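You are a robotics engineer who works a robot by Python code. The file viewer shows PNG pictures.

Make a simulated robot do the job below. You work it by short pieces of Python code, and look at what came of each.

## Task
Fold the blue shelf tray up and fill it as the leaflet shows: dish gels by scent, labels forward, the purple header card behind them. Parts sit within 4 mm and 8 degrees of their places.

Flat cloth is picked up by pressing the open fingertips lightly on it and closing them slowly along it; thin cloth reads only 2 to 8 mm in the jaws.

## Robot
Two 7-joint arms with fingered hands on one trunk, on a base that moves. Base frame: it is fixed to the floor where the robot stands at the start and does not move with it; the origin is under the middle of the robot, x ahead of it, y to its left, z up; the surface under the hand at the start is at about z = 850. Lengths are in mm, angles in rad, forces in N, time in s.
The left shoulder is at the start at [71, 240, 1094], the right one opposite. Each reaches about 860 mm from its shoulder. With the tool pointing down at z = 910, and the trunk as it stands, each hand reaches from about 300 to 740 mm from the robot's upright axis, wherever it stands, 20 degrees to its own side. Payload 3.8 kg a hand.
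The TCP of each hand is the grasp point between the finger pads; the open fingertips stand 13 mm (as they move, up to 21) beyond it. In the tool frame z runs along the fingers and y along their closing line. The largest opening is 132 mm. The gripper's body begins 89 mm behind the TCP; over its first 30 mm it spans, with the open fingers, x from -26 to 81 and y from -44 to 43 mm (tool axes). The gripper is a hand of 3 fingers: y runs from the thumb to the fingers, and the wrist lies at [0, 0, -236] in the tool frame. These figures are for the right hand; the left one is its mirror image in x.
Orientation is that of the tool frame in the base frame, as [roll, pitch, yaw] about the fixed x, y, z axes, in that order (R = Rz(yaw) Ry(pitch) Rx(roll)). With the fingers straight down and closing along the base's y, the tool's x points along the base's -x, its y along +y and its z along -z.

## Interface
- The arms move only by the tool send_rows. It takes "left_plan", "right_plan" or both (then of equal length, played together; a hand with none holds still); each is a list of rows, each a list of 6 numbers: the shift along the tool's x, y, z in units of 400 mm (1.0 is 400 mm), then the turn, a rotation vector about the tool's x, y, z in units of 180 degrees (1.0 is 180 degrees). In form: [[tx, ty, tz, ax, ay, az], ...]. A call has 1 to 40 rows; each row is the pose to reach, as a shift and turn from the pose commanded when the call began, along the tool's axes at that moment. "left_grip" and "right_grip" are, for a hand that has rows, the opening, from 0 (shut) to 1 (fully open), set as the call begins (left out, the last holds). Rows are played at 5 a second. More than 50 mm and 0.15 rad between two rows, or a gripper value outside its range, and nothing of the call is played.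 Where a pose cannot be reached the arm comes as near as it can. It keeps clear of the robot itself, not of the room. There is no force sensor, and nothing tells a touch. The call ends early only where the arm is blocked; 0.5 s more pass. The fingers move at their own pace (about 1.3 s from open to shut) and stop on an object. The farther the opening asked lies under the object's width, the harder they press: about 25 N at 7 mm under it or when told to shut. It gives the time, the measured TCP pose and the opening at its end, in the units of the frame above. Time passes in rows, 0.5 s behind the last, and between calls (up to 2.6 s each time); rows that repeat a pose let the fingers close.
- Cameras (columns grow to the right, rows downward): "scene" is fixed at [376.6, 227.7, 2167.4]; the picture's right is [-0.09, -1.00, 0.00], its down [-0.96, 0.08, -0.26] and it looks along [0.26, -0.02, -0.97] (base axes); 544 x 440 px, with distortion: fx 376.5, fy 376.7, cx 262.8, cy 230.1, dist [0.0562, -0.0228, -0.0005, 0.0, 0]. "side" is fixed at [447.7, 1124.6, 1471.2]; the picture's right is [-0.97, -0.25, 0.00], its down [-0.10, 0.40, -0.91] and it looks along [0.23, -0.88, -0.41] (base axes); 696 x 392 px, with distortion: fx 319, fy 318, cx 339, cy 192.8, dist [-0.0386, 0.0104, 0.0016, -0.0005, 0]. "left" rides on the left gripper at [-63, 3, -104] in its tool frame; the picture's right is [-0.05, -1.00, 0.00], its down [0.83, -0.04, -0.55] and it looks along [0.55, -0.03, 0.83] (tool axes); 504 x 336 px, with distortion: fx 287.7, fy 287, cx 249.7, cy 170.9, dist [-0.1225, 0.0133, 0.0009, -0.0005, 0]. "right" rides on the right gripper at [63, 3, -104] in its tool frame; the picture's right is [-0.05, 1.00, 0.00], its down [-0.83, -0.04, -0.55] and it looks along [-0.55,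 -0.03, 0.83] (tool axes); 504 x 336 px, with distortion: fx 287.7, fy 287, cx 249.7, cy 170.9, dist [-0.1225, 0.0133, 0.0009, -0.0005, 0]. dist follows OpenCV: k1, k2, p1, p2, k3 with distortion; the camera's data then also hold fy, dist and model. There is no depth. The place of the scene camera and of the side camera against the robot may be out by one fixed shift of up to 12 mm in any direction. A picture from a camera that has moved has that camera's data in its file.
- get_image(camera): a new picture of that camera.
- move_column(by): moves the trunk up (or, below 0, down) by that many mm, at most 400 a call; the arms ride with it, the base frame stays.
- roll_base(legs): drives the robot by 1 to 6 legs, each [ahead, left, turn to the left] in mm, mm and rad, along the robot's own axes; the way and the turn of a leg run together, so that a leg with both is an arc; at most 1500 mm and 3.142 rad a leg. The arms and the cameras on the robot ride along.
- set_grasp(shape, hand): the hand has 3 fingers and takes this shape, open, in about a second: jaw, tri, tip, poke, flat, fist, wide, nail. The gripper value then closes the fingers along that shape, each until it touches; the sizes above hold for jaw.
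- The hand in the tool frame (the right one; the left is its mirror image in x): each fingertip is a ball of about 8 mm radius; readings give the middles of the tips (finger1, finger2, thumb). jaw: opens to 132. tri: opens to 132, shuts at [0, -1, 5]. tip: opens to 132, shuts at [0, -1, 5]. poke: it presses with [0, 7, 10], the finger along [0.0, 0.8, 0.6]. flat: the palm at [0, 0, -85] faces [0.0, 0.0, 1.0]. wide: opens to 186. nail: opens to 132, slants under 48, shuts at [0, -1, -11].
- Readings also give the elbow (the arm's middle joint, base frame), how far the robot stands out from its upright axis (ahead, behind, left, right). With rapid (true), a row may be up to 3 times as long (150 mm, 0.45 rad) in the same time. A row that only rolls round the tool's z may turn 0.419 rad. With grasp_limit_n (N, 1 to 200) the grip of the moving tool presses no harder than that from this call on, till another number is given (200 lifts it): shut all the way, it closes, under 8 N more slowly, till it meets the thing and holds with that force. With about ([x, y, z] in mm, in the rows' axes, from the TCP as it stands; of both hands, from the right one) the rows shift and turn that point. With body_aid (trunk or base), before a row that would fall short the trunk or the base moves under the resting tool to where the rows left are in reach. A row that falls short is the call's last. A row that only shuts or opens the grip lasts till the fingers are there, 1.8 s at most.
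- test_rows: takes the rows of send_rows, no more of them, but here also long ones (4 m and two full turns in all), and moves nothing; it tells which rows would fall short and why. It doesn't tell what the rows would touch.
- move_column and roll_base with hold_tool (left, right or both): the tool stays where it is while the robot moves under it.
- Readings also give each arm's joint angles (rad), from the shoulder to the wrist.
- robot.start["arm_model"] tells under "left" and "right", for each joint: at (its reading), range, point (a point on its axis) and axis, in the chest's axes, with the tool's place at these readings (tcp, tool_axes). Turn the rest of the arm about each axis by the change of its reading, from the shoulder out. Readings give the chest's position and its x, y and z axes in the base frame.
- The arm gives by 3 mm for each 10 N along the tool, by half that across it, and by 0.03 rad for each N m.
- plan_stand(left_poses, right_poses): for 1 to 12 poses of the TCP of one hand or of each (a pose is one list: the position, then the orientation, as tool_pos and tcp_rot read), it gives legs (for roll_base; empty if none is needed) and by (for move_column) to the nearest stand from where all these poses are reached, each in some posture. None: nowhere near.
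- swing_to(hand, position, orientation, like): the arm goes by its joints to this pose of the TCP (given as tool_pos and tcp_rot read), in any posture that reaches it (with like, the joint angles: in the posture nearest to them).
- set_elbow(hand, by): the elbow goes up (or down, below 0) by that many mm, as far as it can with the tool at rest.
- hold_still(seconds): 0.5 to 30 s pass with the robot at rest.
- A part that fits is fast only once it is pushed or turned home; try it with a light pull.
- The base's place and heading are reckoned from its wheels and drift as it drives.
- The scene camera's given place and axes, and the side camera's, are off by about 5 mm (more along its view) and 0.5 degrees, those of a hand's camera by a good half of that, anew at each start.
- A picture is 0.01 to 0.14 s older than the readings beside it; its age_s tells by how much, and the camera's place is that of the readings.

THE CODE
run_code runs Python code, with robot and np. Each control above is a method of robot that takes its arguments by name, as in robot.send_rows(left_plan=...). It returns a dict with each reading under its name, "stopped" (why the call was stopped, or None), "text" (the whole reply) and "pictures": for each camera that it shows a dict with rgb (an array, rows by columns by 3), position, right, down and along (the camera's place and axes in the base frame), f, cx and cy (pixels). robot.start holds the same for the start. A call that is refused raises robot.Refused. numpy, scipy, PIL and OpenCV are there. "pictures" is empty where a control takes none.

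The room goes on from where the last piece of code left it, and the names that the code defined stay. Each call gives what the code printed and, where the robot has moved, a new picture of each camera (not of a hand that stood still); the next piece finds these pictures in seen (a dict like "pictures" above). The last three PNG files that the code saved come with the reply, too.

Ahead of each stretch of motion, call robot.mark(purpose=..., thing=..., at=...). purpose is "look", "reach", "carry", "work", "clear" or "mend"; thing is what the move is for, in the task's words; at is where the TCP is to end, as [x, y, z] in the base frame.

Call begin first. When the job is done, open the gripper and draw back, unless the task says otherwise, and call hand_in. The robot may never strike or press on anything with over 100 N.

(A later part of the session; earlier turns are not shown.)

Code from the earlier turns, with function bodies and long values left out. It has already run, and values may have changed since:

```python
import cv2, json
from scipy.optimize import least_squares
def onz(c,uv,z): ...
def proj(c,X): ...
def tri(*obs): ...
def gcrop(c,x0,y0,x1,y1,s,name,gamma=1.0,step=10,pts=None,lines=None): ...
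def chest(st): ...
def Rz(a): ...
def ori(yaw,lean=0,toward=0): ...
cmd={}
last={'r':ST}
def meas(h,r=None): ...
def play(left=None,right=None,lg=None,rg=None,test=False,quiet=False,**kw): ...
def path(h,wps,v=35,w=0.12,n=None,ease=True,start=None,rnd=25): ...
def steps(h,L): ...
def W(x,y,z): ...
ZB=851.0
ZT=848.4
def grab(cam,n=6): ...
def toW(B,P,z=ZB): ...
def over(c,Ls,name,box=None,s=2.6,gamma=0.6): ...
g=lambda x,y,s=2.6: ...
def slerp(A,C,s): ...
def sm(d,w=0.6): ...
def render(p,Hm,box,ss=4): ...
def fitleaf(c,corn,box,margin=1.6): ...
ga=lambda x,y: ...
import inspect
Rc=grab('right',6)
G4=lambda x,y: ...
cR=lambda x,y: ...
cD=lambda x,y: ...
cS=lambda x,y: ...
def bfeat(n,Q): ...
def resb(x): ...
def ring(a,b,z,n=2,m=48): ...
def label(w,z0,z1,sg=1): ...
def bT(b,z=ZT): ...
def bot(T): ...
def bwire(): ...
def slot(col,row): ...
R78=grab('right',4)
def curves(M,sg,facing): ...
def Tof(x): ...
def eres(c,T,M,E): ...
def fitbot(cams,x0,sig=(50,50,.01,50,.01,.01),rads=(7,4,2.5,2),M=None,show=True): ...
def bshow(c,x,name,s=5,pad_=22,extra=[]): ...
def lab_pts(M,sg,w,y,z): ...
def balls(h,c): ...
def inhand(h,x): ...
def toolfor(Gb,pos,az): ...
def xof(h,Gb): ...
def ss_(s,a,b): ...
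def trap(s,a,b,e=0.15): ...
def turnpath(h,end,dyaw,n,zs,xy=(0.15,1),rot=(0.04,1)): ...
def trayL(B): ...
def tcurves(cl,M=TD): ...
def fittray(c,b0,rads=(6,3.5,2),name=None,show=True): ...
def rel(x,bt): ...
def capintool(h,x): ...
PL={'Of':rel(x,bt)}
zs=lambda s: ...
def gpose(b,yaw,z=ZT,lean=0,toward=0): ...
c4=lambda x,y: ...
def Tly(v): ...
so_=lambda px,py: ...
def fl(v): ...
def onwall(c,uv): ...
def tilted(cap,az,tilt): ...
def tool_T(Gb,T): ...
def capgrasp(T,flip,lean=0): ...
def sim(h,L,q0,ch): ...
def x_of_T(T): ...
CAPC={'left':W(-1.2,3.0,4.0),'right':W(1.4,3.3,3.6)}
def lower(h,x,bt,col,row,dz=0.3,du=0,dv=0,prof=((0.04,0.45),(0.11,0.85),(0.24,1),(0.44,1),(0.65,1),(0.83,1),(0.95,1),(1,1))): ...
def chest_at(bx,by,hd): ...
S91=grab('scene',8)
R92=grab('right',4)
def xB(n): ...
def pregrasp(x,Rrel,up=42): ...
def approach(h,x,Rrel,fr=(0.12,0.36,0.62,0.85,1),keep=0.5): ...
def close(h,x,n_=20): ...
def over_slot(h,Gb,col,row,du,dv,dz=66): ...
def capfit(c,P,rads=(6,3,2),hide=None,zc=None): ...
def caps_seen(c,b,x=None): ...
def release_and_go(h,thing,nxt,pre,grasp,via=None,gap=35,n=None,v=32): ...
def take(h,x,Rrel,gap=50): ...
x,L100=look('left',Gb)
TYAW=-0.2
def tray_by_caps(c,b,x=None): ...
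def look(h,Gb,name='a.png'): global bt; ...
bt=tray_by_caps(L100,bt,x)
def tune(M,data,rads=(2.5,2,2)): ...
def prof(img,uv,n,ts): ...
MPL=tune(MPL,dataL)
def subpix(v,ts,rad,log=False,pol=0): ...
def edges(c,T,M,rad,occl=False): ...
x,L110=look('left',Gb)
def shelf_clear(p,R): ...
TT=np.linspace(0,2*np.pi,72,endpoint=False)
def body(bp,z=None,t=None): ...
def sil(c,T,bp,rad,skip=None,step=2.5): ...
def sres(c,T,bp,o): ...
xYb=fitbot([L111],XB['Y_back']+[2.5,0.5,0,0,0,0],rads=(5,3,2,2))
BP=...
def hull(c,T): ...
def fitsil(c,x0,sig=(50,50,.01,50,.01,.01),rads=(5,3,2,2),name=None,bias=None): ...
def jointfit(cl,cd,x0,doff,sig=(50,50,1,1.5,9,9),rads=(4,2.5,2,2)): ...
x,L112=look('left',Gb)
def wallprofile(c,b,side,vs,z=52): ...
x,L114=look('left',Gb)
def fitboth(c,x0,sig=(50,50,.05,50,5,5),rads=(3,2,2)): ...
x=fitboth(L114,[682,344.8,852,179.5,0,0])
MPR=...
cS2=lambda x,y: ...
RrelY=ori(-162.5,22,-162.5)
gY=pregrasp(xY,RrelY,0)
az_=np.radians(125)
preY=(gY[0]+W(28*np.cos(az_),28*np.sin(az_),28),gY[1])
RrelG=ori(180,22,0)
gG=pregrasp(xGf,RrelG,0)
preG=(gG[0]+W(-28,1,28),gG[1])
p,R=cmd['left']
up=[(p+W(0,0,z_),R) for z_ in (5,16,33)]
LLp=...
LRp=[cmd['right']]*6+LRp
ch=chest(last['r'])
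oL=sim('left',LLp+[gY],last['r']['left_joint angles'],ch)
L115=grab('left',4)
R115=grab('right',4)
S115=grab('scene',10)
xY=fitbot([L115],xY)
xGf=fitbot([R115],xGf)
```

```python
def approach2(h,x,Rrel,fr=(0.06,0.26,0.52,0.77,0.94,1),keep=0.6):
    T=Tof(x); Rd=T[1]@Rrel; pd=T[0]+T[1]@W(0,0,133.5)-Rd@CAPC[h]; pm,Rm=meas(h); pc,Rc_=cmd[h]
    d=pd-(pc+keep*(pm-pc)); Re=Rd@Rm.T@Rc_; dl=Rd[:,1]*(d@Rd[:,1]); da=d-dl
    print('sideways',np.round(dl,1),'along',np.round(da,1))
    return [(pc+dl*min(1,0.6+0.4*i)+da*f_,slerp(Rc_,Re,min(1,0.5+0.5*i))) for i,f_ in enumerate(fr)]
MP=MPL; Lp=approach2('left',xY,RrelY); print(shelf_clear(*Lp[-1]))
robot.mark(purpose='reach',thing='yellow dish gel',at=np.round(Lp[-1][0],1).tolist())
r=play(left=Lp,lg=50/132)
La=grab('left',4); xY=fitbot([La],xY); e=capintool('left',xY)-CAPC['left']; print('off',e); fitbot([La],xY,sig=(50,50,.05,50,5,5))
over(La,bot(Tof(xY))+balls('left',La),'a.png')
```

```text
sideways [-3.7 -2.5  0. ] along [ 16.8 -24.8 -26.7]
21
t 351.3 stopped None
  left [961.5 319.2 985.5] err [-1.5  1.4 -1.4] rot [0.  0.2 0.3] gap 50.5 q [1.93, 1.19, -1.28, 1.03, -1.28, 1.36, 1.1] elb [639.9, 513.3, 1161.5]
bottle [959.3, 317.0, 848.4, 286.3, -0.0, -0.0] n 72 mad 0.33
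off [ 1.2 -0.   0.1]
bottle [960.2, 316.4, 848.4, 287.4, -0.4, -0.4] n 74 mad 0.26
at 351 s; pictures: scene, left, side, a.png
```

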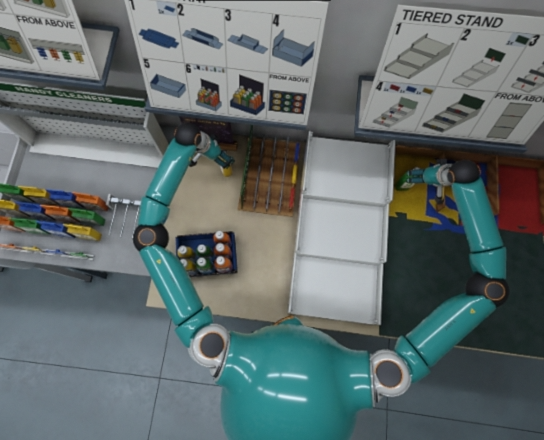

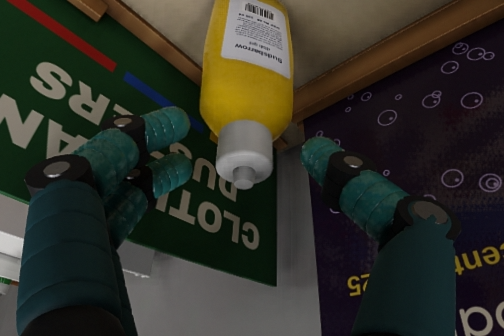

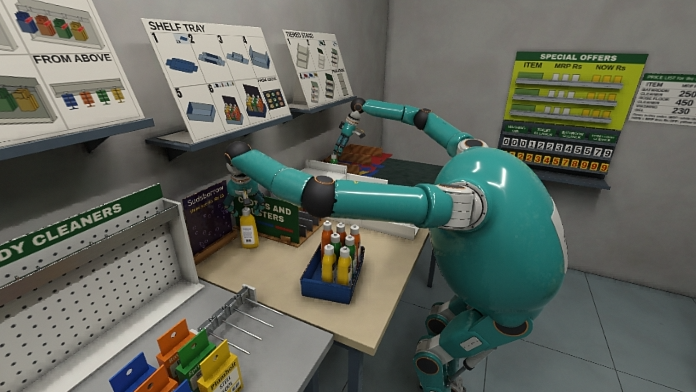

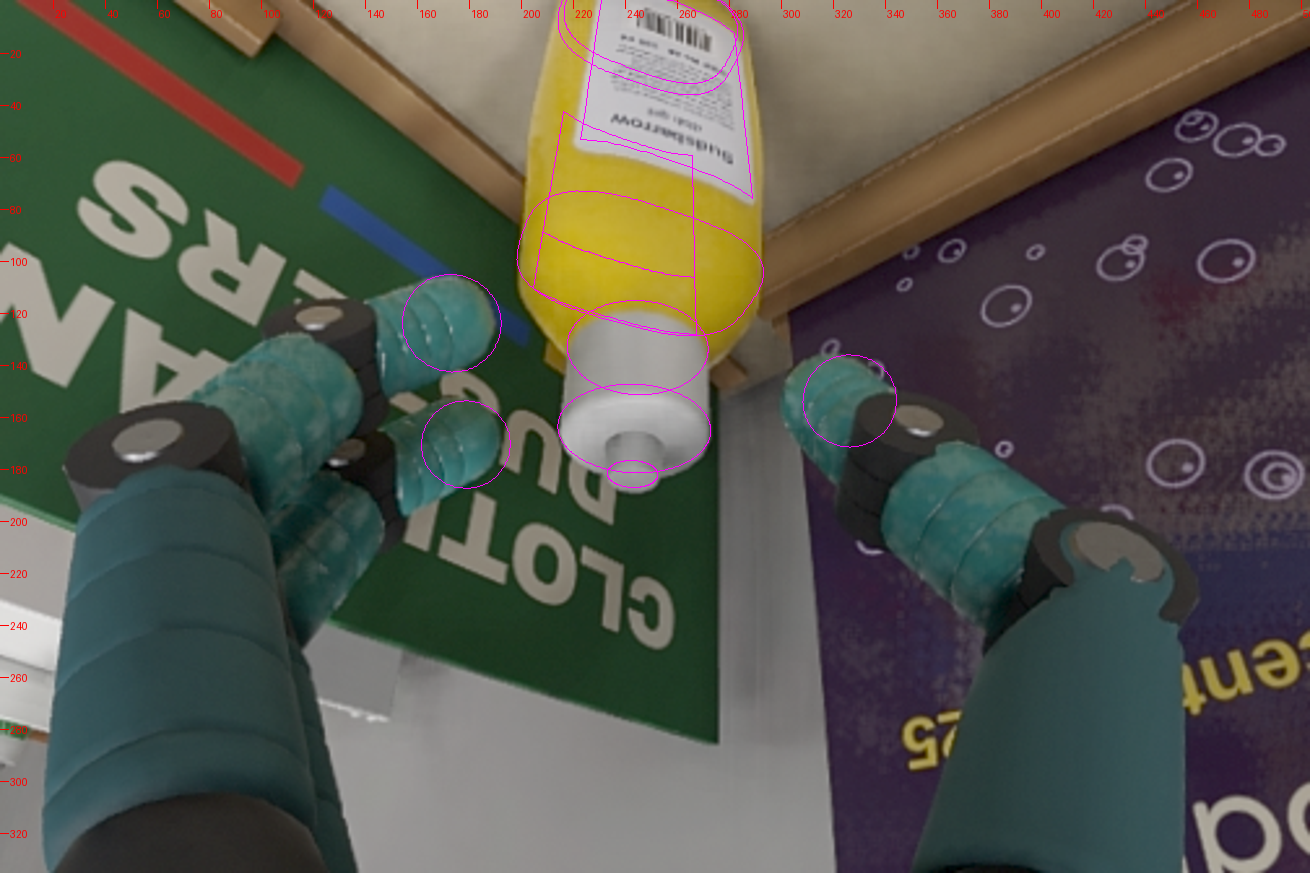

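```python
def scene_caps(c,b,keys):
    im=c['rgb'].astype('f4'); wht=im.min(2); out={}
    for k in keys:
        P=toW(b,(*PL[k][:2],1))+W(0,0,141.7); uv=proj(c,P)
        for _ in range(6):
            a=np.linspace(0,2*np.pi,48,endpoint=False); rr=np.arange(2.5,6.6,.1); pts=[]
            for t_ in a:
                n=np.array([np.cos(t_),np.sin(t_)]); p_=(uv+rr[:,None]*n).astype('f4'); v=cv2.remap(wht,p_[:,0][None],p_[:,1][None],cv2.INTER_CUBIC)[0]
                lo=v[-8:].min(); hi=v[:12].max()
                if hi-lo<50: continue
                j=np.argmax(v<(hi+lo)/2) ; pts.append(uv+rr[j]*n)
            pts=np.array(pts); s=least_squares(lambda q:np.linalg.norm(pts-q[:2],axis=1)-q[2],np.r_[uv,4.2],loss='soft_l1',f_scale=.15); uv=s.x[:2]
        out[k]=(Rz(-b[2])@(onz(c,uv,852+137)-W(b[0],b[1],0)))[:2]
    return out
Bs=(644,400.3,-0.2); sc_=scene_caps(S115,Bs,list(PL)); dm=np.mean([sc_[k]-PL[k][:2] for k in PL],0); print('common',dm)
for k in PL: print(k,np.round(sc_[k]-dm,1),PL[k][:2])
```

```text
common [1.4 1.7]
Of [-45.1 -57.4] [-44.7 -57.3]
Gf [-44.4   1.5] [-44.3   1.6]
Om [ -3.1 -58.3] [ -2.8 -57.4]
Yf [-43.9  59.2] [-44.4  57.9]
Gm [-2.6 -0.7] [-3.  -0.4]
Ym [-1.3 59.2] [-2.5 58.6]
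Ob [ 37.2 -58.8] [ 38.7 -58.3]
at 351 s; pictures: none, as the robot has not moved
```

```python
for k in PL: PL[k][:2]=(PL[k][:2]+sc_[k]-dm)/2
_cf=inspect.getsource(capfit).replace("RG=ring(12.1,12.1,141.7,2,40)","RG=ring(MP['cr']+.1,MP['cr']+.1,MP['hc'],2,40)"); exec(_cf)
for c,x_ in ((L114,None),(L112,None),(L110,None),(L100,None)): tray_by_caps(c,bt,x_)
x,Lb=close('left',xY); assert 14<last['r']['left_finger_gap']<20.5
Gb=inhand('left',x); end=over_slot('left',Gb,'Y','b',12,10); p0,R0=cmd['left']
Rm_=lambda a:Rz(-106.5*a)@slerp(R0,Rz(106.5)@end[1],a)
Lp=path('left',[(p0+W(-6,4,14),R0),(W(915,352,1030),R0),(W(840,420,end[0][2]),Rm_(0.35)),(end[0]+W(40,0,0),Rm_(0.95)),end],v=27,w=0.13,rnd=18)
print(len(Lp),steps('left',Lp),[shelf_clear(*q_) for q_ in Lp]); print([np.round(p[0]).tolist() for p in Lp])
t=play(left=Lp,test=True)
```

```text
tray by caps {'Of': [644.3, 401.7], 'Om': [643.8, 401.4], 'Ym': [643.7, 400.6]}
  tray by caps {'Of': [645.7, 402.8], 'Gf': [645.9, 402.2], 'Om': [645.1, 402.7]}
  tray by caps {'Of': [645.0, 405.6], 'Om': [644.6, 405.3], 'Yf': [644.7, 403.3]}
  tray by caps {'Of': [643.9, 404.6], 'Gf': [644.1, 403.1], 'Om': [642.9, 404.6]}
bottle [965.0, 317.0, 848.6, 289.0, 0.5, -2.7] n 78 mad 0.16
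gap 17.4 cap [0.2 4.1 4. ]
21 (np.float64(25.803938467852767), 0.12440924484574954) [20, 30, 49, 59, 66, 73, 80, 86, 92, 95, 96, 97, 99, 101, 105, 109, 114, 121, 138, 152, 158]
[[959.0, 321.0, 996.0], [946.0, 330.0, 1009.0], [927.0, 343.0, 1021.0], [911.0, 356.0, 1031.0], [897.0, 369.0, 1036.0], [883.0, 381.0, 1040.0], [869.0, 394.0, 1045.0], [855.0, 407.0, 1049.0], [841.0, 418.0, 1053.0], [829.0, 425.0, 1054.0], [818.0, 430.0, 1054.0], [807.0, 435.0, 1054.0], [795.0, 440.0, 1054.0], [784.0, 445.0, 1054.0], [772.0, 450.0, 1054.0], [761.0, 455.0, 1054.0], [750.0, 460.0, 1054.0], [737.0, 464.0, 1054.0], [717.0, 466.0, 1054.0], [701.0, 466.0, 1054.0], [695.0, 466.0, 1054.0]]
every row is in reach
left fingertips at the last pose, as now bent (base frame): [[699.0, 487.0, 1045.0], [678.0, 480.0, 1055.0], [698.0, 452.0, 1050.0]]
at 353 s; pictures: scene, left, side
```

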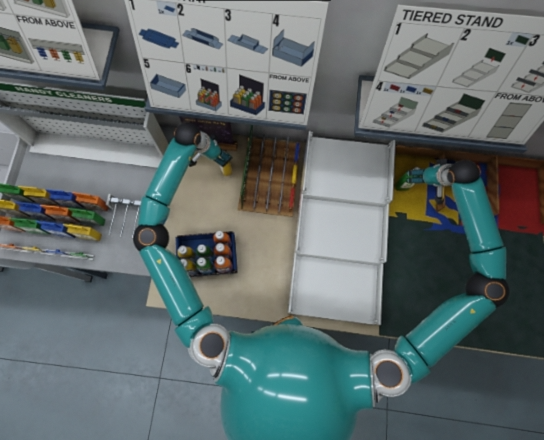

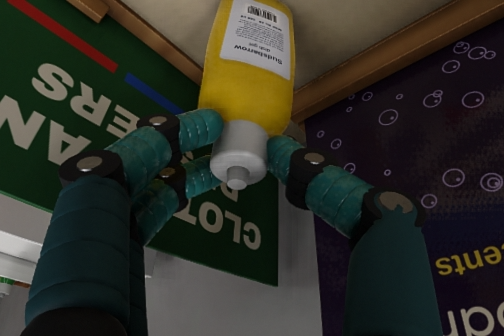

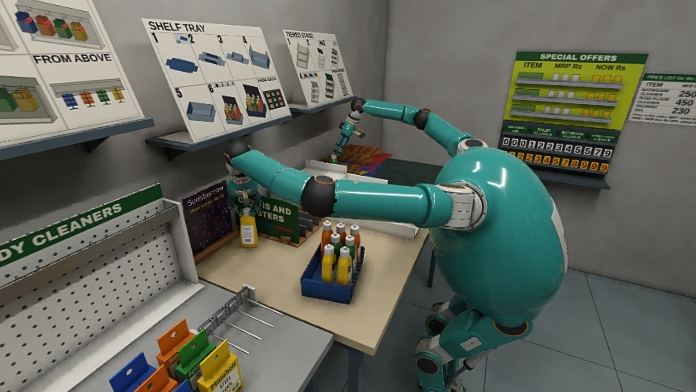

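```python
def tray_by_caps(c,b,x=None):
    global DZ
    hide=None
    if x is not None:
        T=Tof(x); hide=cv2.convexHull(proj(c,T[0]+np.vstack([ring(12.5,12.5,MP['hc']),ring(12.5,12.5,124)])@T[1].T).astype('f4'))
    o={}
    for k in PL:
        P=toW(b,(*PL[k][:2],0.3)); d_=P+W(0,0,142)-c['position']
        if d_@c['along']<0.6*np.linalg.norm(d_): continue
        f_=capfit(c,P,hide=hide)
        if f_ and f_[2]<0.6 and f_[1]>=18: o[k]=proj(c,f_[0]+W(0,0,MP['hc']))
    if not o: return None
    f=lambda v:np.r_[np.concatenate([(onz(c,uv,ZB+0.3+MP['hc']+v[2])-toW((v[0],v[1],TYAW),(*PL[k][:2],0)))[:2] for k,uv in o.items()])/0.6,v[2]/1.5]
    s=least_squares(f,[b[0],b[1],0]); DZ=s.x[2]; print('  caps',list(o),np.round(s.x,1),'res',np.round(s.fun[:-1]*.6,1))
    return np.r_[s.x[:2],TYAW]
for c in (L114,L112,L110,L100): tray_by_caps(c,bt)
end=over_slot('left',Gb,'Y','b',22,9)
Lp=path('left',[(p0+W(-6,4,14),R0),(W(915,352,1030),R0),(W(845,420,end[0][2]),Rm_(0.35)),(end[0]+W(35,0,0),Rm_(0.95)),end],v=27,w=0.13,rnd=18)
robot.mark(purpose='carry',thing='yellow dish gel',at=over_slot('left',Gb,'Y','b',0,0,0)[0].tolist())
r=play(left=Lp)
L116=grab('left',4); x=fitbot([L116],xof('left',Gb),sig=(50,50,.7,50,5,5),rads=(12,8,4,2.5,2)); Gb=inhand('left',x)
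x,L116=look('left',Gb)
```

```text
caps ['Of', 'Om', 'Ym'] [643.1 401.6  -0.4] res [ 0.1  0.2 -0.1 -0.1 -0.  -0. ]
  caps ['Of', 'Gf', 'Om'] [644.9 402.7  -0.5] res [ 0.   0.2  0.2 -0.1 -0.2 -0.1]
  caps ['Of', 'Om', 'Yf'] [643.3 403.6  -1. ] res [ 0.   0.2  0.2 -0.  -0.2 -0.2]
  caps ['Of', 'Gf', 'Om'] [642.8 402.6  -1.6] res [ 0.   0.3  0.3 -0.5 -0.3  0.2]
t 357.7 stopped None
  left [ 704.9  464.8 1052.3] err [ 0.3 -0.3 -1.7] rot [0.2 0.2 0.1] gap 16.9 q [2.15, 1.68, -1.48, 1.58, -0.99, 2.01, -0.6] elb [537.1, 620.8, 1214.3]
bottle [699.4, 467.2, 915.9, 179.8, -1.0, 2.1] n 89 mad 0.36
bottle [699.4, 467.3, 916.0, 179.8, -1.0, 2.1] n 90 mad 0.37
tray [639.8, 404.1, -0.1] n 43 {0: (1, -0.1), 1: (19, -0.2), 2: (14, 0.1), 4: (3, 0.1), 5: (3, 0.3), 6: (3, 1.0)}
  caps ['Om', 'Ob'] [643.  405.7  -0.2] res [ 0.1 -0.2 -0.1  0.2]
in tray: by caps [56.2 61.7 65.   0. ] by edges [59.6 63.3 65.  -0.1]
at 358 s; pictures: scene, left, side, a.png
```

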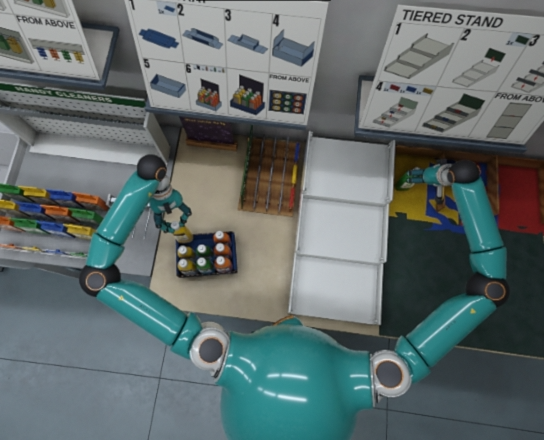

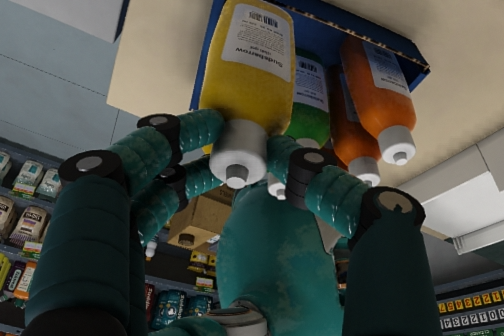

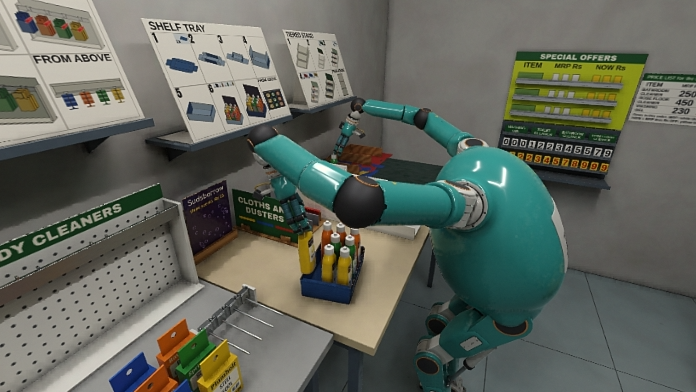

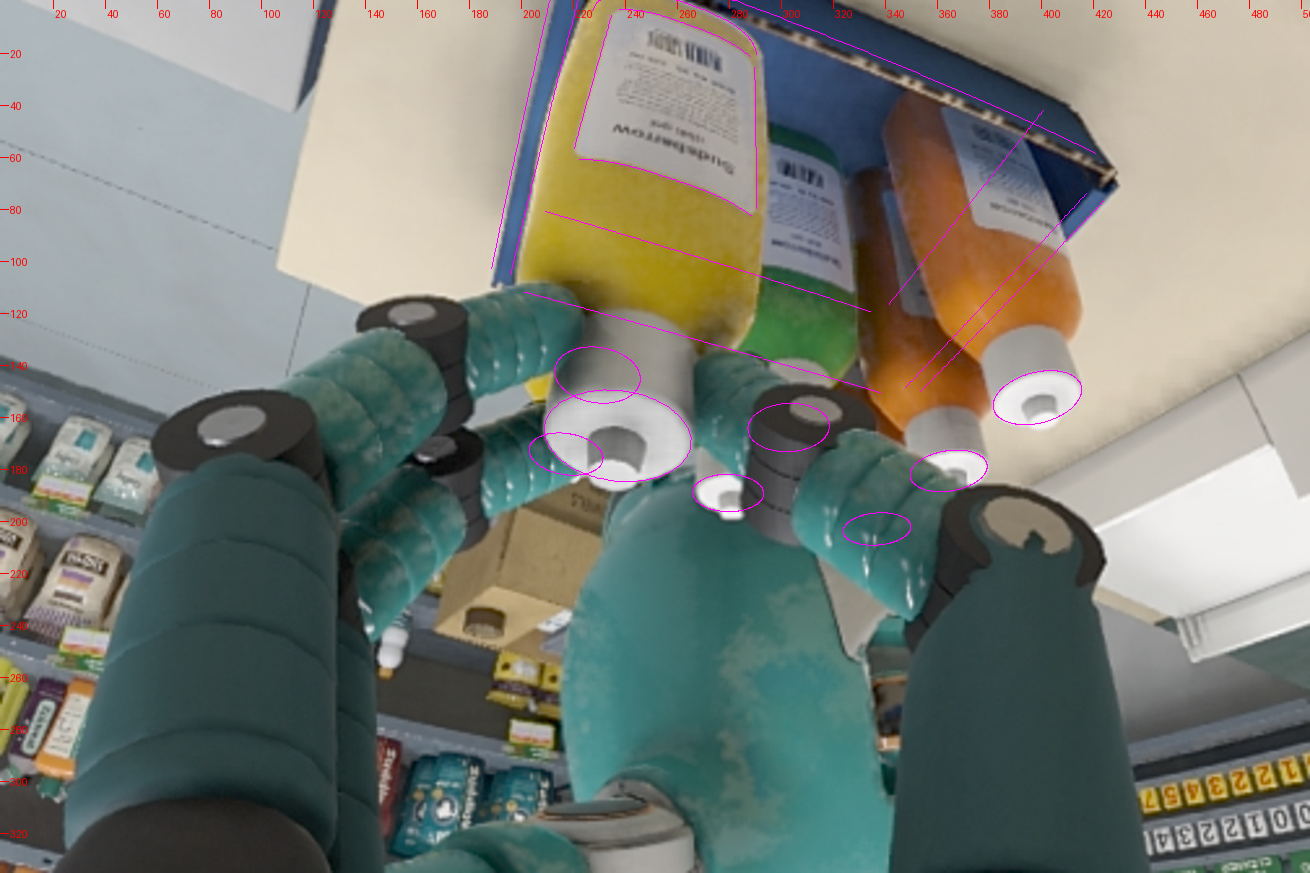

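```python
bt=np.array([642.7,404.3,TYAW]); print(rel(x,bt))
Lp,Gb=lower('left',x,bt,'Y','b',dz=8,du=2.2,dv=0,prof=((0.0,0.25),(0.02,0.6),(0.07,0.88),(0.18,1),(0.4,1),(0.66,1),(0.89,1),(1,1)))
r=play(left=Lp)
x,L117=look('left',Gb); D117=grab('side',8); S117=grab('scene',8)
gcrop(D117,290,190,375,310,8,'b.png',0.8,step=10)
```

```text
[56.5 63.1 65.   0. ]
shift [-22.3  -7.3 -57. ] turn [ 1.  -2.1 -0. ]
t 359.8 stopped None
  left [682.5 457.2 996.4] err [ 0.2 -0.5 -0.6] rot [-0.2 -0.   0.2] gap 16.6 q [2.05, 1.76, -1.49, 1.8, -1.03, 1.83, -0.55] elb [515.7, 638.5, 1200.4]
bottle [681.9, 462.2, 858.8, 178.5, 0.1, -0.6] n 82 mad 0.30
tray [638.8, 403.0, -0.1] n 65 {0: (7, -0.8), 1: (14, -0.2), 2: (15, 0.3), 3: (23, 0.4), 5: (1, 0.8), 6: (2, 0.4), 7: (3, 1.1)}
  caps ['Gf', 'Yf', 'Gm', 'Ym', 'Ob'] [640.9 403.4  -1.6] res [-0.2 -0.2 -0.1  0.1  0.5 -0.1  0.3 -0.  -0.5  0.3]
in tray: by caps [40.8 58.9  7.8 -1.3] by edges [43.  59.2  7.8 -1.4]
at 360 s; pictures: scene, left, side, a.png, b.png
```

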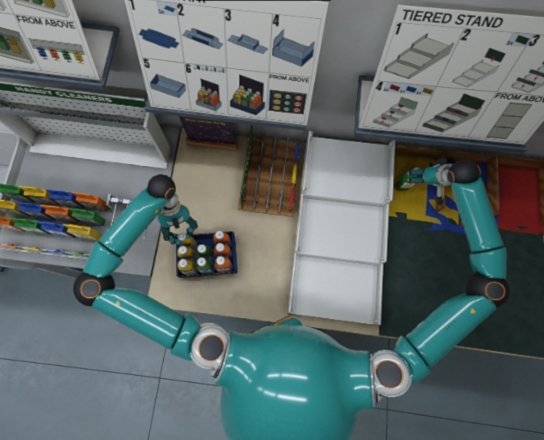

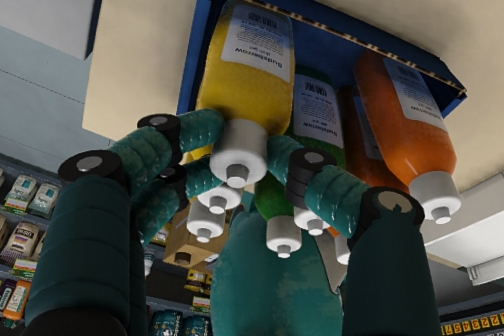

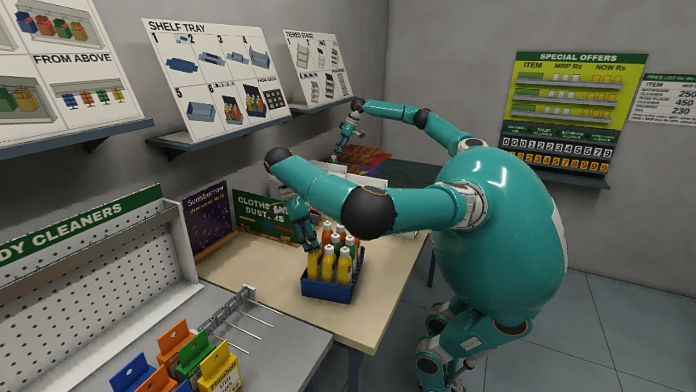

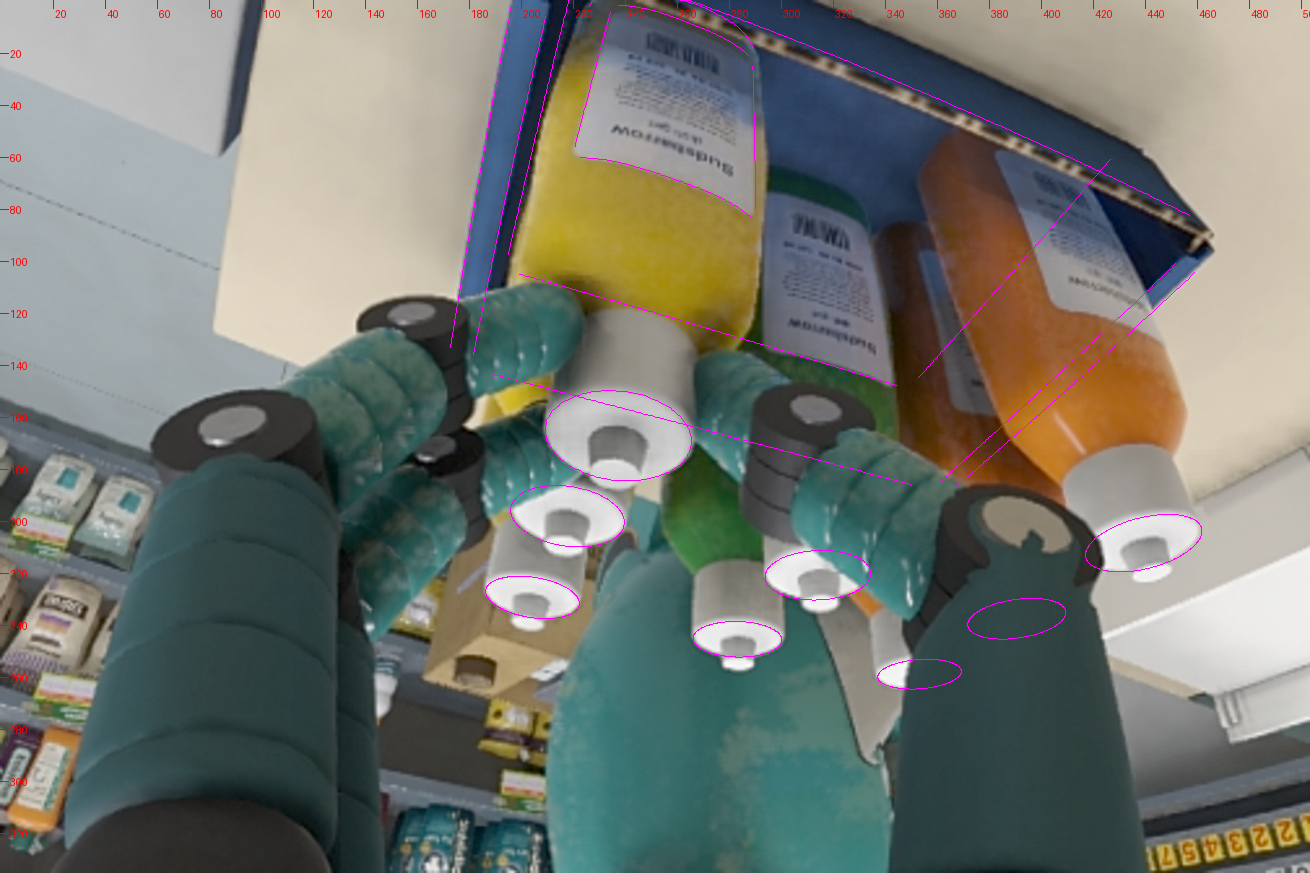

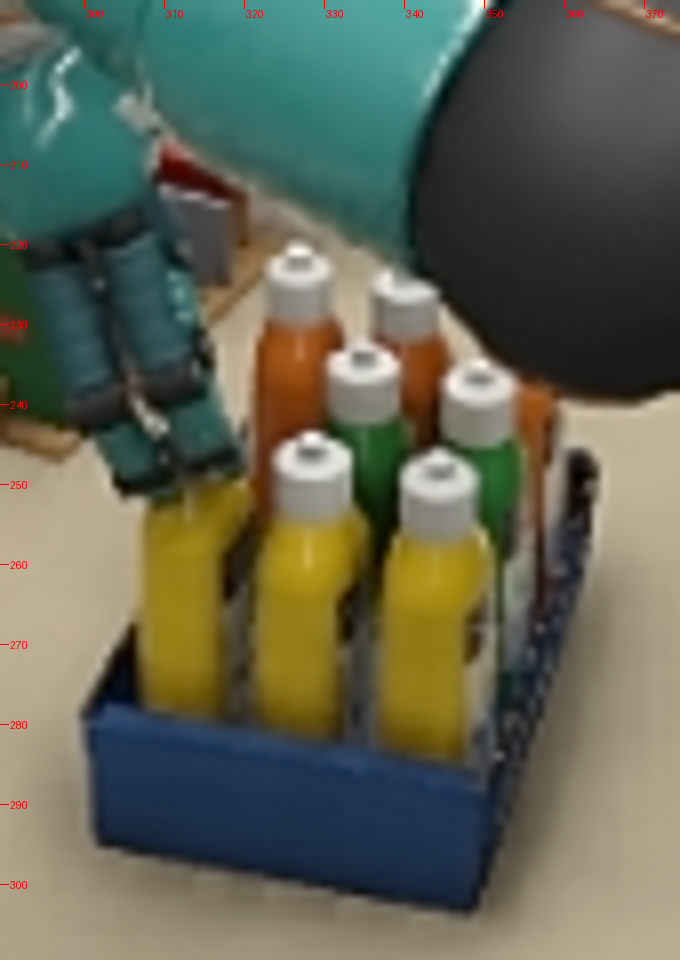

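```python
Lp,Gb=lower('left',x,bt,'Y','b',dz=0.2,du=0.8,dv=0.2,prof=((0.1,0.65),(0.45,1),(0.85,1),(1,1)))
r=play(left=Lp)
x,L118=look('left',Gb); D118=grab('side',10)
def side_u(c,b,u0,v0,zs=np.arange(62,96,3.)):
    """u of a yellow bottle in the side view, from its rear outline"""
    T=(toW(b,(u0,v0,1)),Rz(180+b[2])); img=c['rgb'].astype('f4'); out=[]
    for z in zs:
        P_=body(BP,np.full(72,z),TT)[0]; uv=proj(c,T[0]+P_@T[1].T); p=uv[uv[:,0].argmin()]; ts=np.arange(-2.5,2.6,.1); v=prof(img,p,np.array([1.,0]),ts); k=(v[:,0]+v[:,1])/2-v[:,2]
        j=np.argmax(k>(k[:5].mean()+k[-5:].mean())/2); out.append(ts[j])
    sc=np.linalg.norm(proj(c,T[0]+W(1,0,80))-proj(c,T[0]+W(0,0,80))); return u0-np.median(out)/sc
for c in (D117,D118): print([round(side_u(c,Bs,u_,58.5),1) for u_ in (-44,-2,39)])
```

```text
shift [-1.5 -0.3 -7.6] turn [-0.1  0.6  1.3]
t 360.9 stopped None
  left [682.  456.8 988.5] err [ 1.1 -0.7 -0.9] rot [-0.1  0.   0.1] gap 16.6 q [2.03, 1.76, -1.49, 1.8, -1.03, 1.81, -0.54] elb [516.8, 638.2, 1206.5]
bottle [679.3, 460.7, 850.8, 179.1, 0.3, 0.5] n 85 mad 0.25
tray [639.7, 400.9, 0.3] n 50 {0: (15, -1.0), 1: (14, 0.2), 2: (15, 0.4), 3: (3, 0.0), 5: (1, -1.4), 6: (2, 0.5)}
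  caps ['Yf', 'Gm', 'Ym', 'Ob'] [641.2 401.3  -2.1] res [-0.2  0.3  0.4 -0.2  0.1 -0.3 -0.3  0.3]
in tray: by caps [37.9 59.5 -0.2 -0.7] by edges [40.  59.6 -0.2 -1.3]
[np.float64(-43.7), np.float64(-1.2), np.float64(39.8)]
[np.float64(-43.7), np.float64(-1.2), np.float64(37.7)]
at 361 s; pictures: scene, left, side, a.png
```

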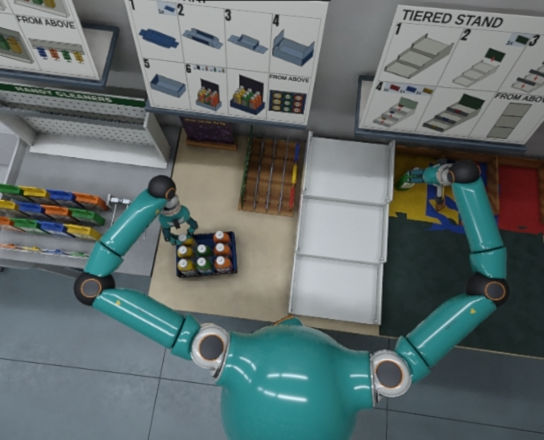

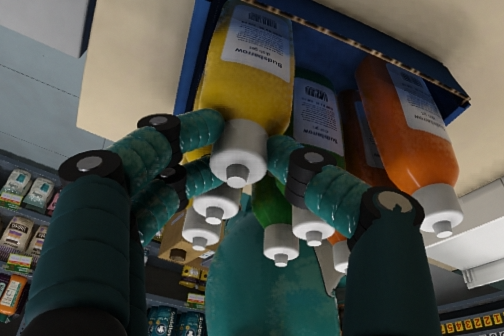

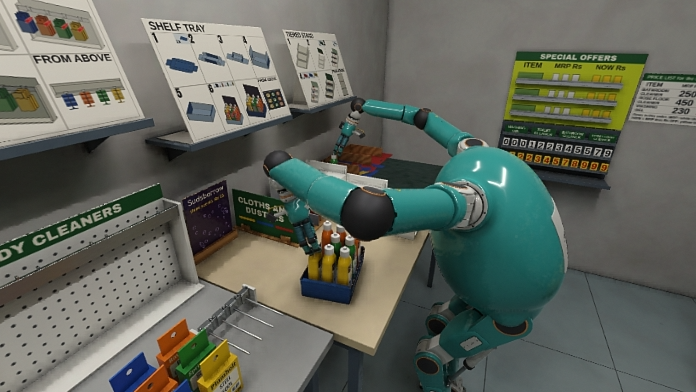

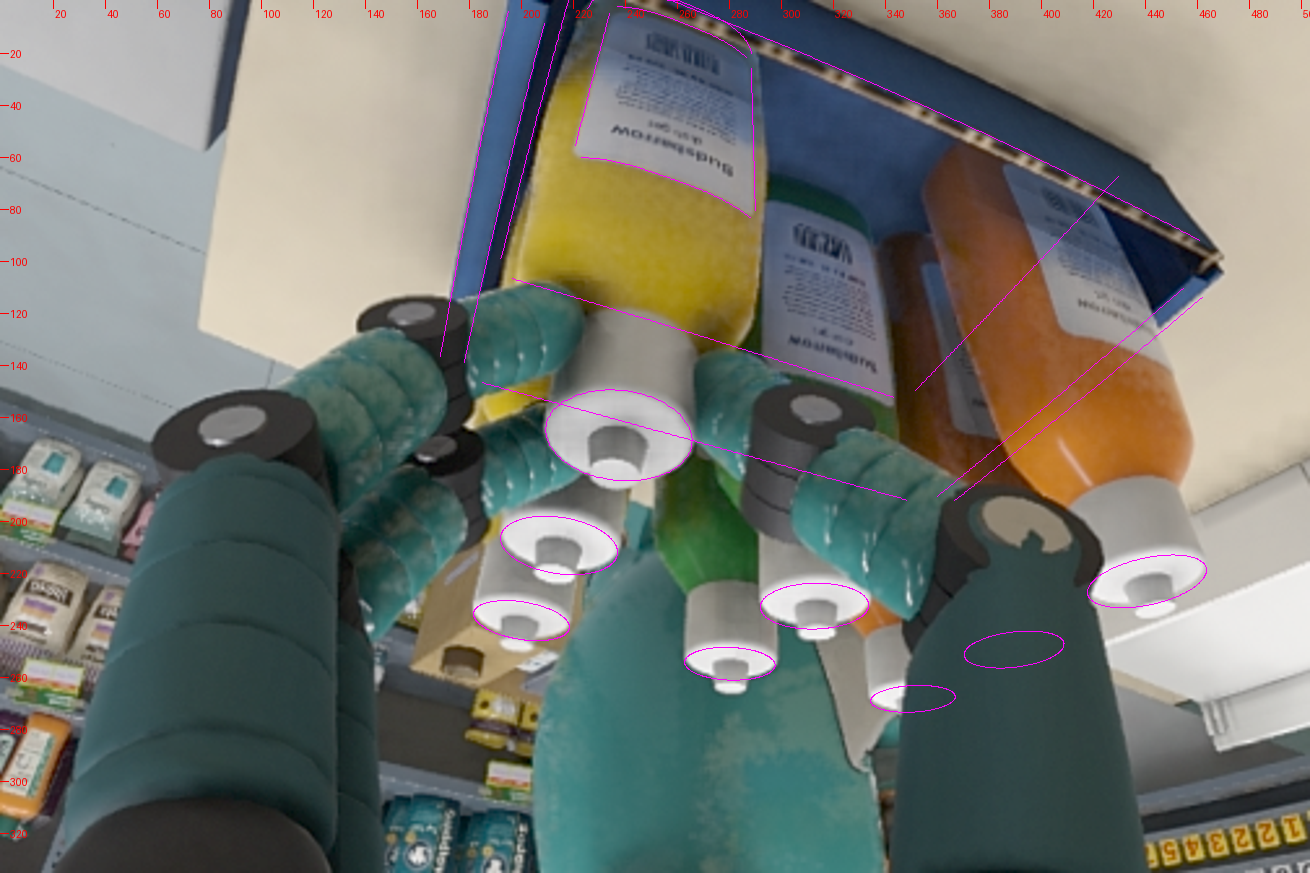

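```python
PL['Yb']=rel(x,bt)
p,R=cmd['left']; p=p+W(0,0,-1.8)
play(left=[(p,R)],quiet=True)
robot.mark(purpose='clear',thing='yellow dish gel',at=[560,640,1085])
play(left=[(p,R)],lg=35/132,quiet=True)
up=[(p+W(0.25*z_,0.08*z_,z_),R) for z_ in (5,16,33)]
LLp=up+path('left',[(p+W(12,10,70),R),(W(560,640,1085),ori(20))],start=up[-1],v=33,w=0.12,rnd=25)
MP=MPR; LRp=approach2('right',xGf,RrelG); LRp=[cmd['right']]*(len(LLp)-len(LRp))+LRp
print(len(LLp),steps('left',LLp),shelf_clear(*LRp[-1]))
robot.mark(purpose='reach',thing='far green dish gel',at=np.round(LRp[-1][0],1).tolist())
r=play(left=LLp,right=LRp)
Ra=grab('right',4); xGf=fitbot([Ra],xGf); e=capintool('right',xGf)-CAPC['right']; print('off',e); fitbot([Ra],xGf,sig=(50,50,.05,50,5,5))
over(Ra,bot(Tof(xGf))+balls('right',Ra),'a.png')
S119=grab('scene',10); sc_=scene_caps(S119,Bs,list(PL)); dm=np.mean([sc_[k]-PL[k][:2] for k in PL],0); print('common',dm)
for k in PL: print(k,np.round(sc_[k]-dm,1),np.round(PL[k][:2],1))
```

```text
sideways [ 0.1  1.9 -0. ] along [ 29.2  -1.5 -27.8]
13 (np.float64(31.75259722472824), 0.05024642099359821) 30
t 364.6 stopped None
  left [ 657.3  509.5 1064.2] err [  97.3 -130.5  -20.8] rot [-2.2 14.3 -2.2] gap 35.1 q [2.12, 1.92, -1.36, 1.8, -1.03, 2.0, -0.58] elb [469.9, 660.4, 1208.3]
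  right [ 814.5 -323.7 1013.8] err [-28.7  -2.9  28. ] rot [0.1 0.3 0.5] gap 52.1 q [2.0, 1.26, -1.34, 1.19, 1.68, -1.34, -1.37] elb [430.2, -340.1, 1182.0]
bottle [843.8, -319.2, 848.4, 177.2, -0.0, 0.0] n 114 mad 0.42
off [-16.5   2.4  36.8]
bottle [843.4, -319.2, 848.4, 177.1, 0.0, 0.3] n 115 mad 0.41
common [1.  1.5]
Of [-44.7 -57.1] [-44.9 -57.3]
Gf [-43.8   1.7] [-44.3   1.6]
Om [ -2.7 -58.1] [ -2.9 -57.9]
Yf [-43.4  59.3] [-44.1  58.5]
Gm [-2.2 -0.7] [-2.8 -0.6]
Ym [-1.2 59. ] [-1.9 58.9]
Ob [ 37.7 -58.6] [ 38.  -58.5]
Yb [35.3 58.7] [37.9 59.5]
at 365 s; pictures: scene, left, side, a.png
```

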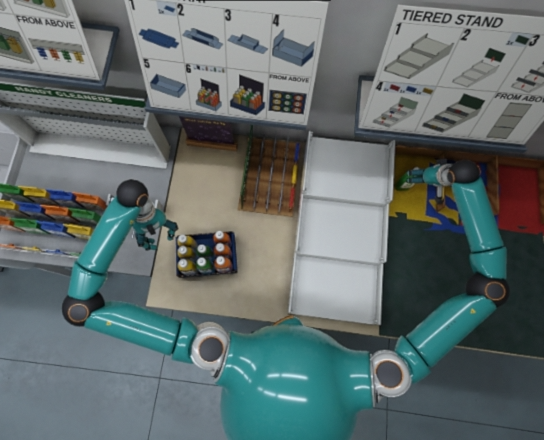

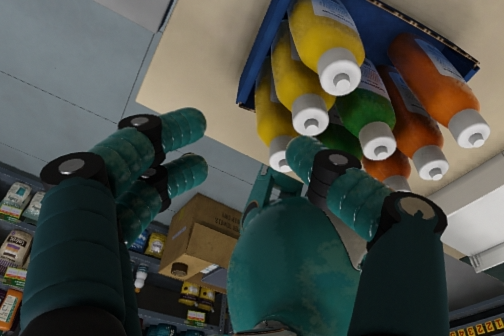

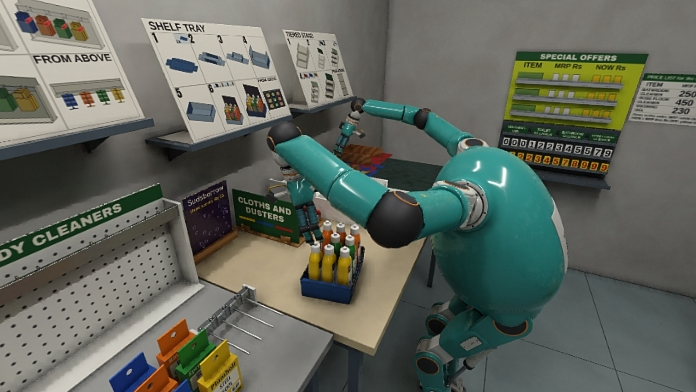

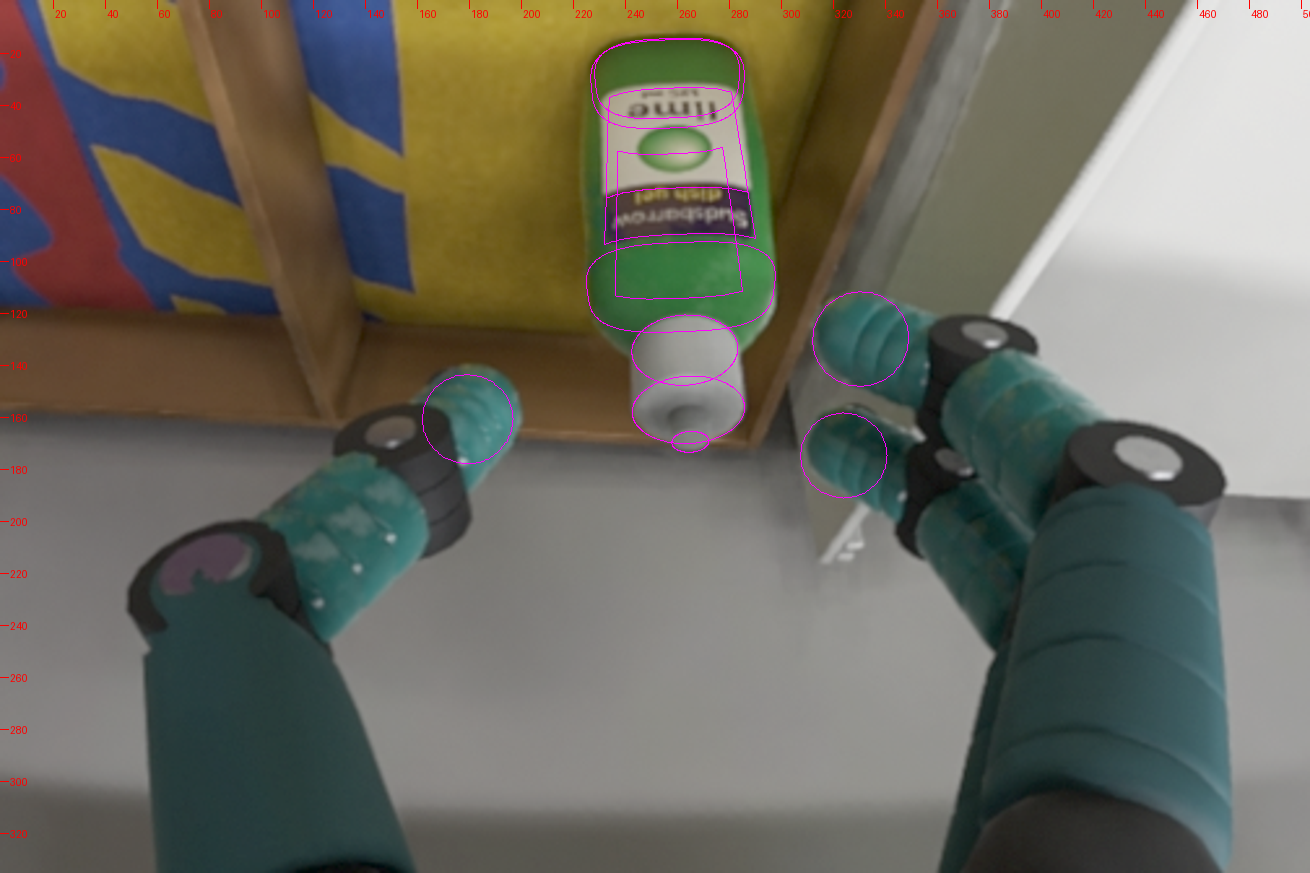

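```python
print(r['text'])
MP=MPL; L119=grab('left',4); D119=grab('side',10)
print([round(side_u(D119,Bs,u_,58.5),1) for u_ in (-44,-2,37)])
b_=tray_by_caps(L119,bt)
for k in PL:
    f_=capfit(L119,toW(b_,(*PL[k][:2],0.3+DZ)))
    if f_: print(k,np.round((Rz(-b_[2])@(f_[0]-W(b_[0],b_[1],0)))[:2],1),f_[1],round(f_[2],2))
gcrop(S119,165,220,250,285,12,'a.png',0.7,step=20); gcrop(D119,290,215,375,310,10,'b.png',0.8,step=10)
```

```text
time_s: 364.6
left_tool_pos: [657.3, 509.5, 1064.2]
left_tcp_rot: [3.096, -0.249, -2.825]
left_finger_gap: 35.1
left_shape: jaw
left_fingertips: [[-12.3, 25.9, 5.3], [12.0, 24.8, 4.1], [0.2, -26.4, 4.4]]
left_joint angles: [2.115, 1.922, -1.36, 1.803, -1.033, 2.005, -0.579]
left_elbow: [469.9, 660.4, 1208.3]
left hand out of reach, approached as far as the arm can: row 7 (row 7: joint 6 at its end (1 is at the shoulder); short by 10.0 mm and 0.017 rad)
right_tool_pos: [814.5, -323.7, 1013.8]
right_tcp_rot: [3.141, 0.381, 3.102]
right_finger_gap: 52.1
right_shape: jaw
right_fingertips: [[12.2, 34.2, 4.4], [-12.2, 33.7, 5.1], [0.2, -34.5, 3.5]]
right_joint angles: [2.0, 1.262, -1.34, 1.185, 1.677, -1.344, -1.367]
right_elbow: [430.2, -340.1, 1182.0]
left joints allow a turn about the tool's z of: [2.269, -3.491]
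right joints allow a turn about the tool's z of: [4.363, -1.571]
trunk travel left (down, up): [-398.0, 83.0]
robot x, y, heading: [222.2, 162.2, -0.219]
stands out: [706.0, 280.0, 610.0, 511.0]
chest position: [253.6, 155.2, 1101.7]
chest axes: [[0.8928, -0.2025, -0.4023], [0.2211, 0.9752, -0.0001], [0.3924, -0.0889, 0.9155]]
[np.float64(-43.7), np.float64(-1.6), np.float64(35.6)]
  caps ['Om', 'Gm', 'Ym', 'Ob', 'Yb'] [640.  401.2  -2.5] res [ 0.3 -0.3  0.8  0.1  0.6  0.3  0.5  0.2 -2.1 -0.4]
Om [ -2.6 -58. ] 40 0.23
Yf [-43.7  59.1] 17 0.06
Gm [-1.9 -0.4] 37 0.23
Ym [-1.2 59.5] 30 0.12
Ob [ 38.5 -58.2] 40 0.24
Yb [35.9 59.2] 32 0.22
at 365 s; pictures: a.png, b.png
```

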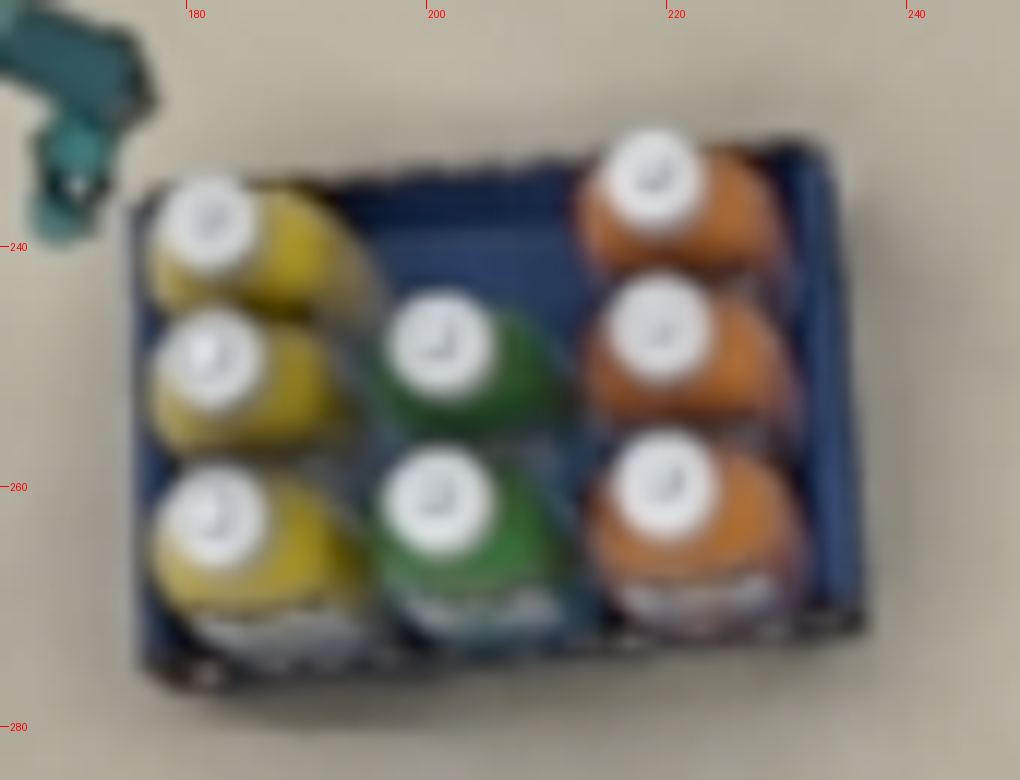

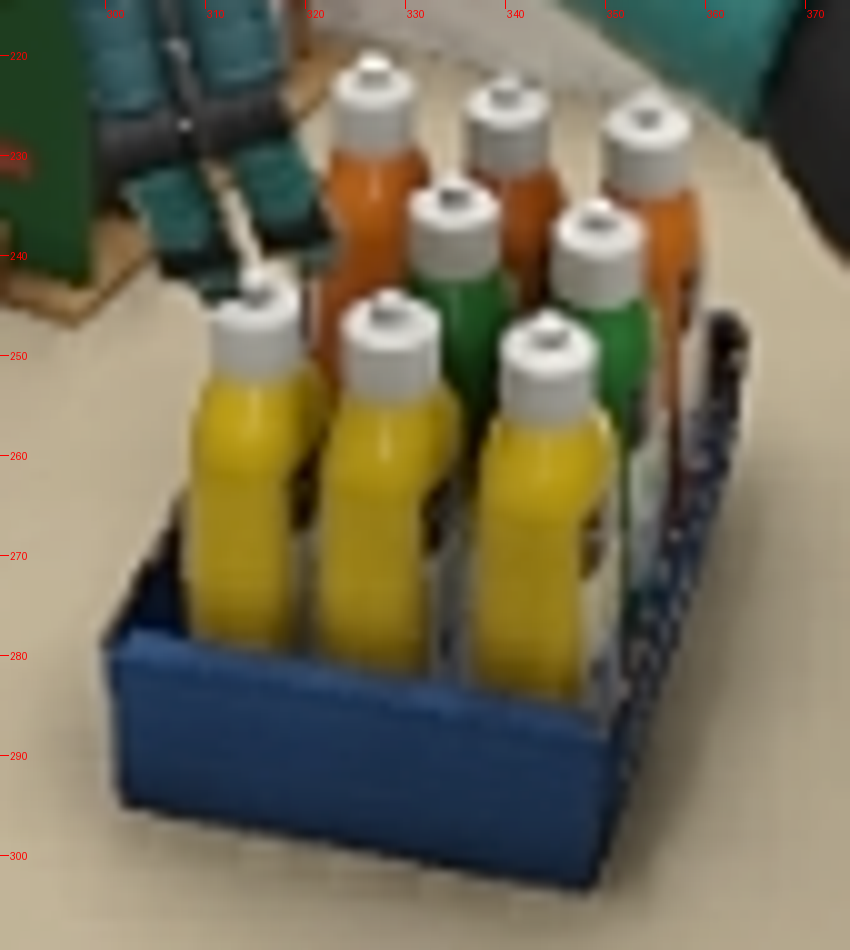

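```python
PL['Yb'][:2]=[35.6,59.0]; PL['Ym'][:2]=[-1.5,59.1]; PL['Yf'][:2]=[-43.8,58.9]; PL['Gm'][:2]=[-2.4,-0.6]
def boxL(b):
    Ls=[]
    for s_ in (1,-1):
        Ls+=[[(s_*69.5,95.6,-2.6),(s_*71.3,95.6,52),(s_*71.3,-95.6,52),(s_*69.5,-95.6,-2.6),(s_*69.5,95.6,-2.6)],[(65,s_*99,-2.6),(65,s_*99.5,54),(-65,s_*99.5,54),(-65,s_*99,-2.6),(65,s_*99,-2.6)]]
    return [toW(b,L) for L in Ls]
capsL=lambda b:[toW(b,(*PL[k][:2],0.5))+ring(12.1,12.1,141.7) for k in PL]
over(D119,boxL(Bs)+capsL(Bs),'a.png',(290,215,375,310),11,0.7); over(S119,boxL(Bs)+capsL(Bs),'b.png',(165,220,250,285),13,0.6)
```

```text
at 365 s; pictures: a.png, b.png
```

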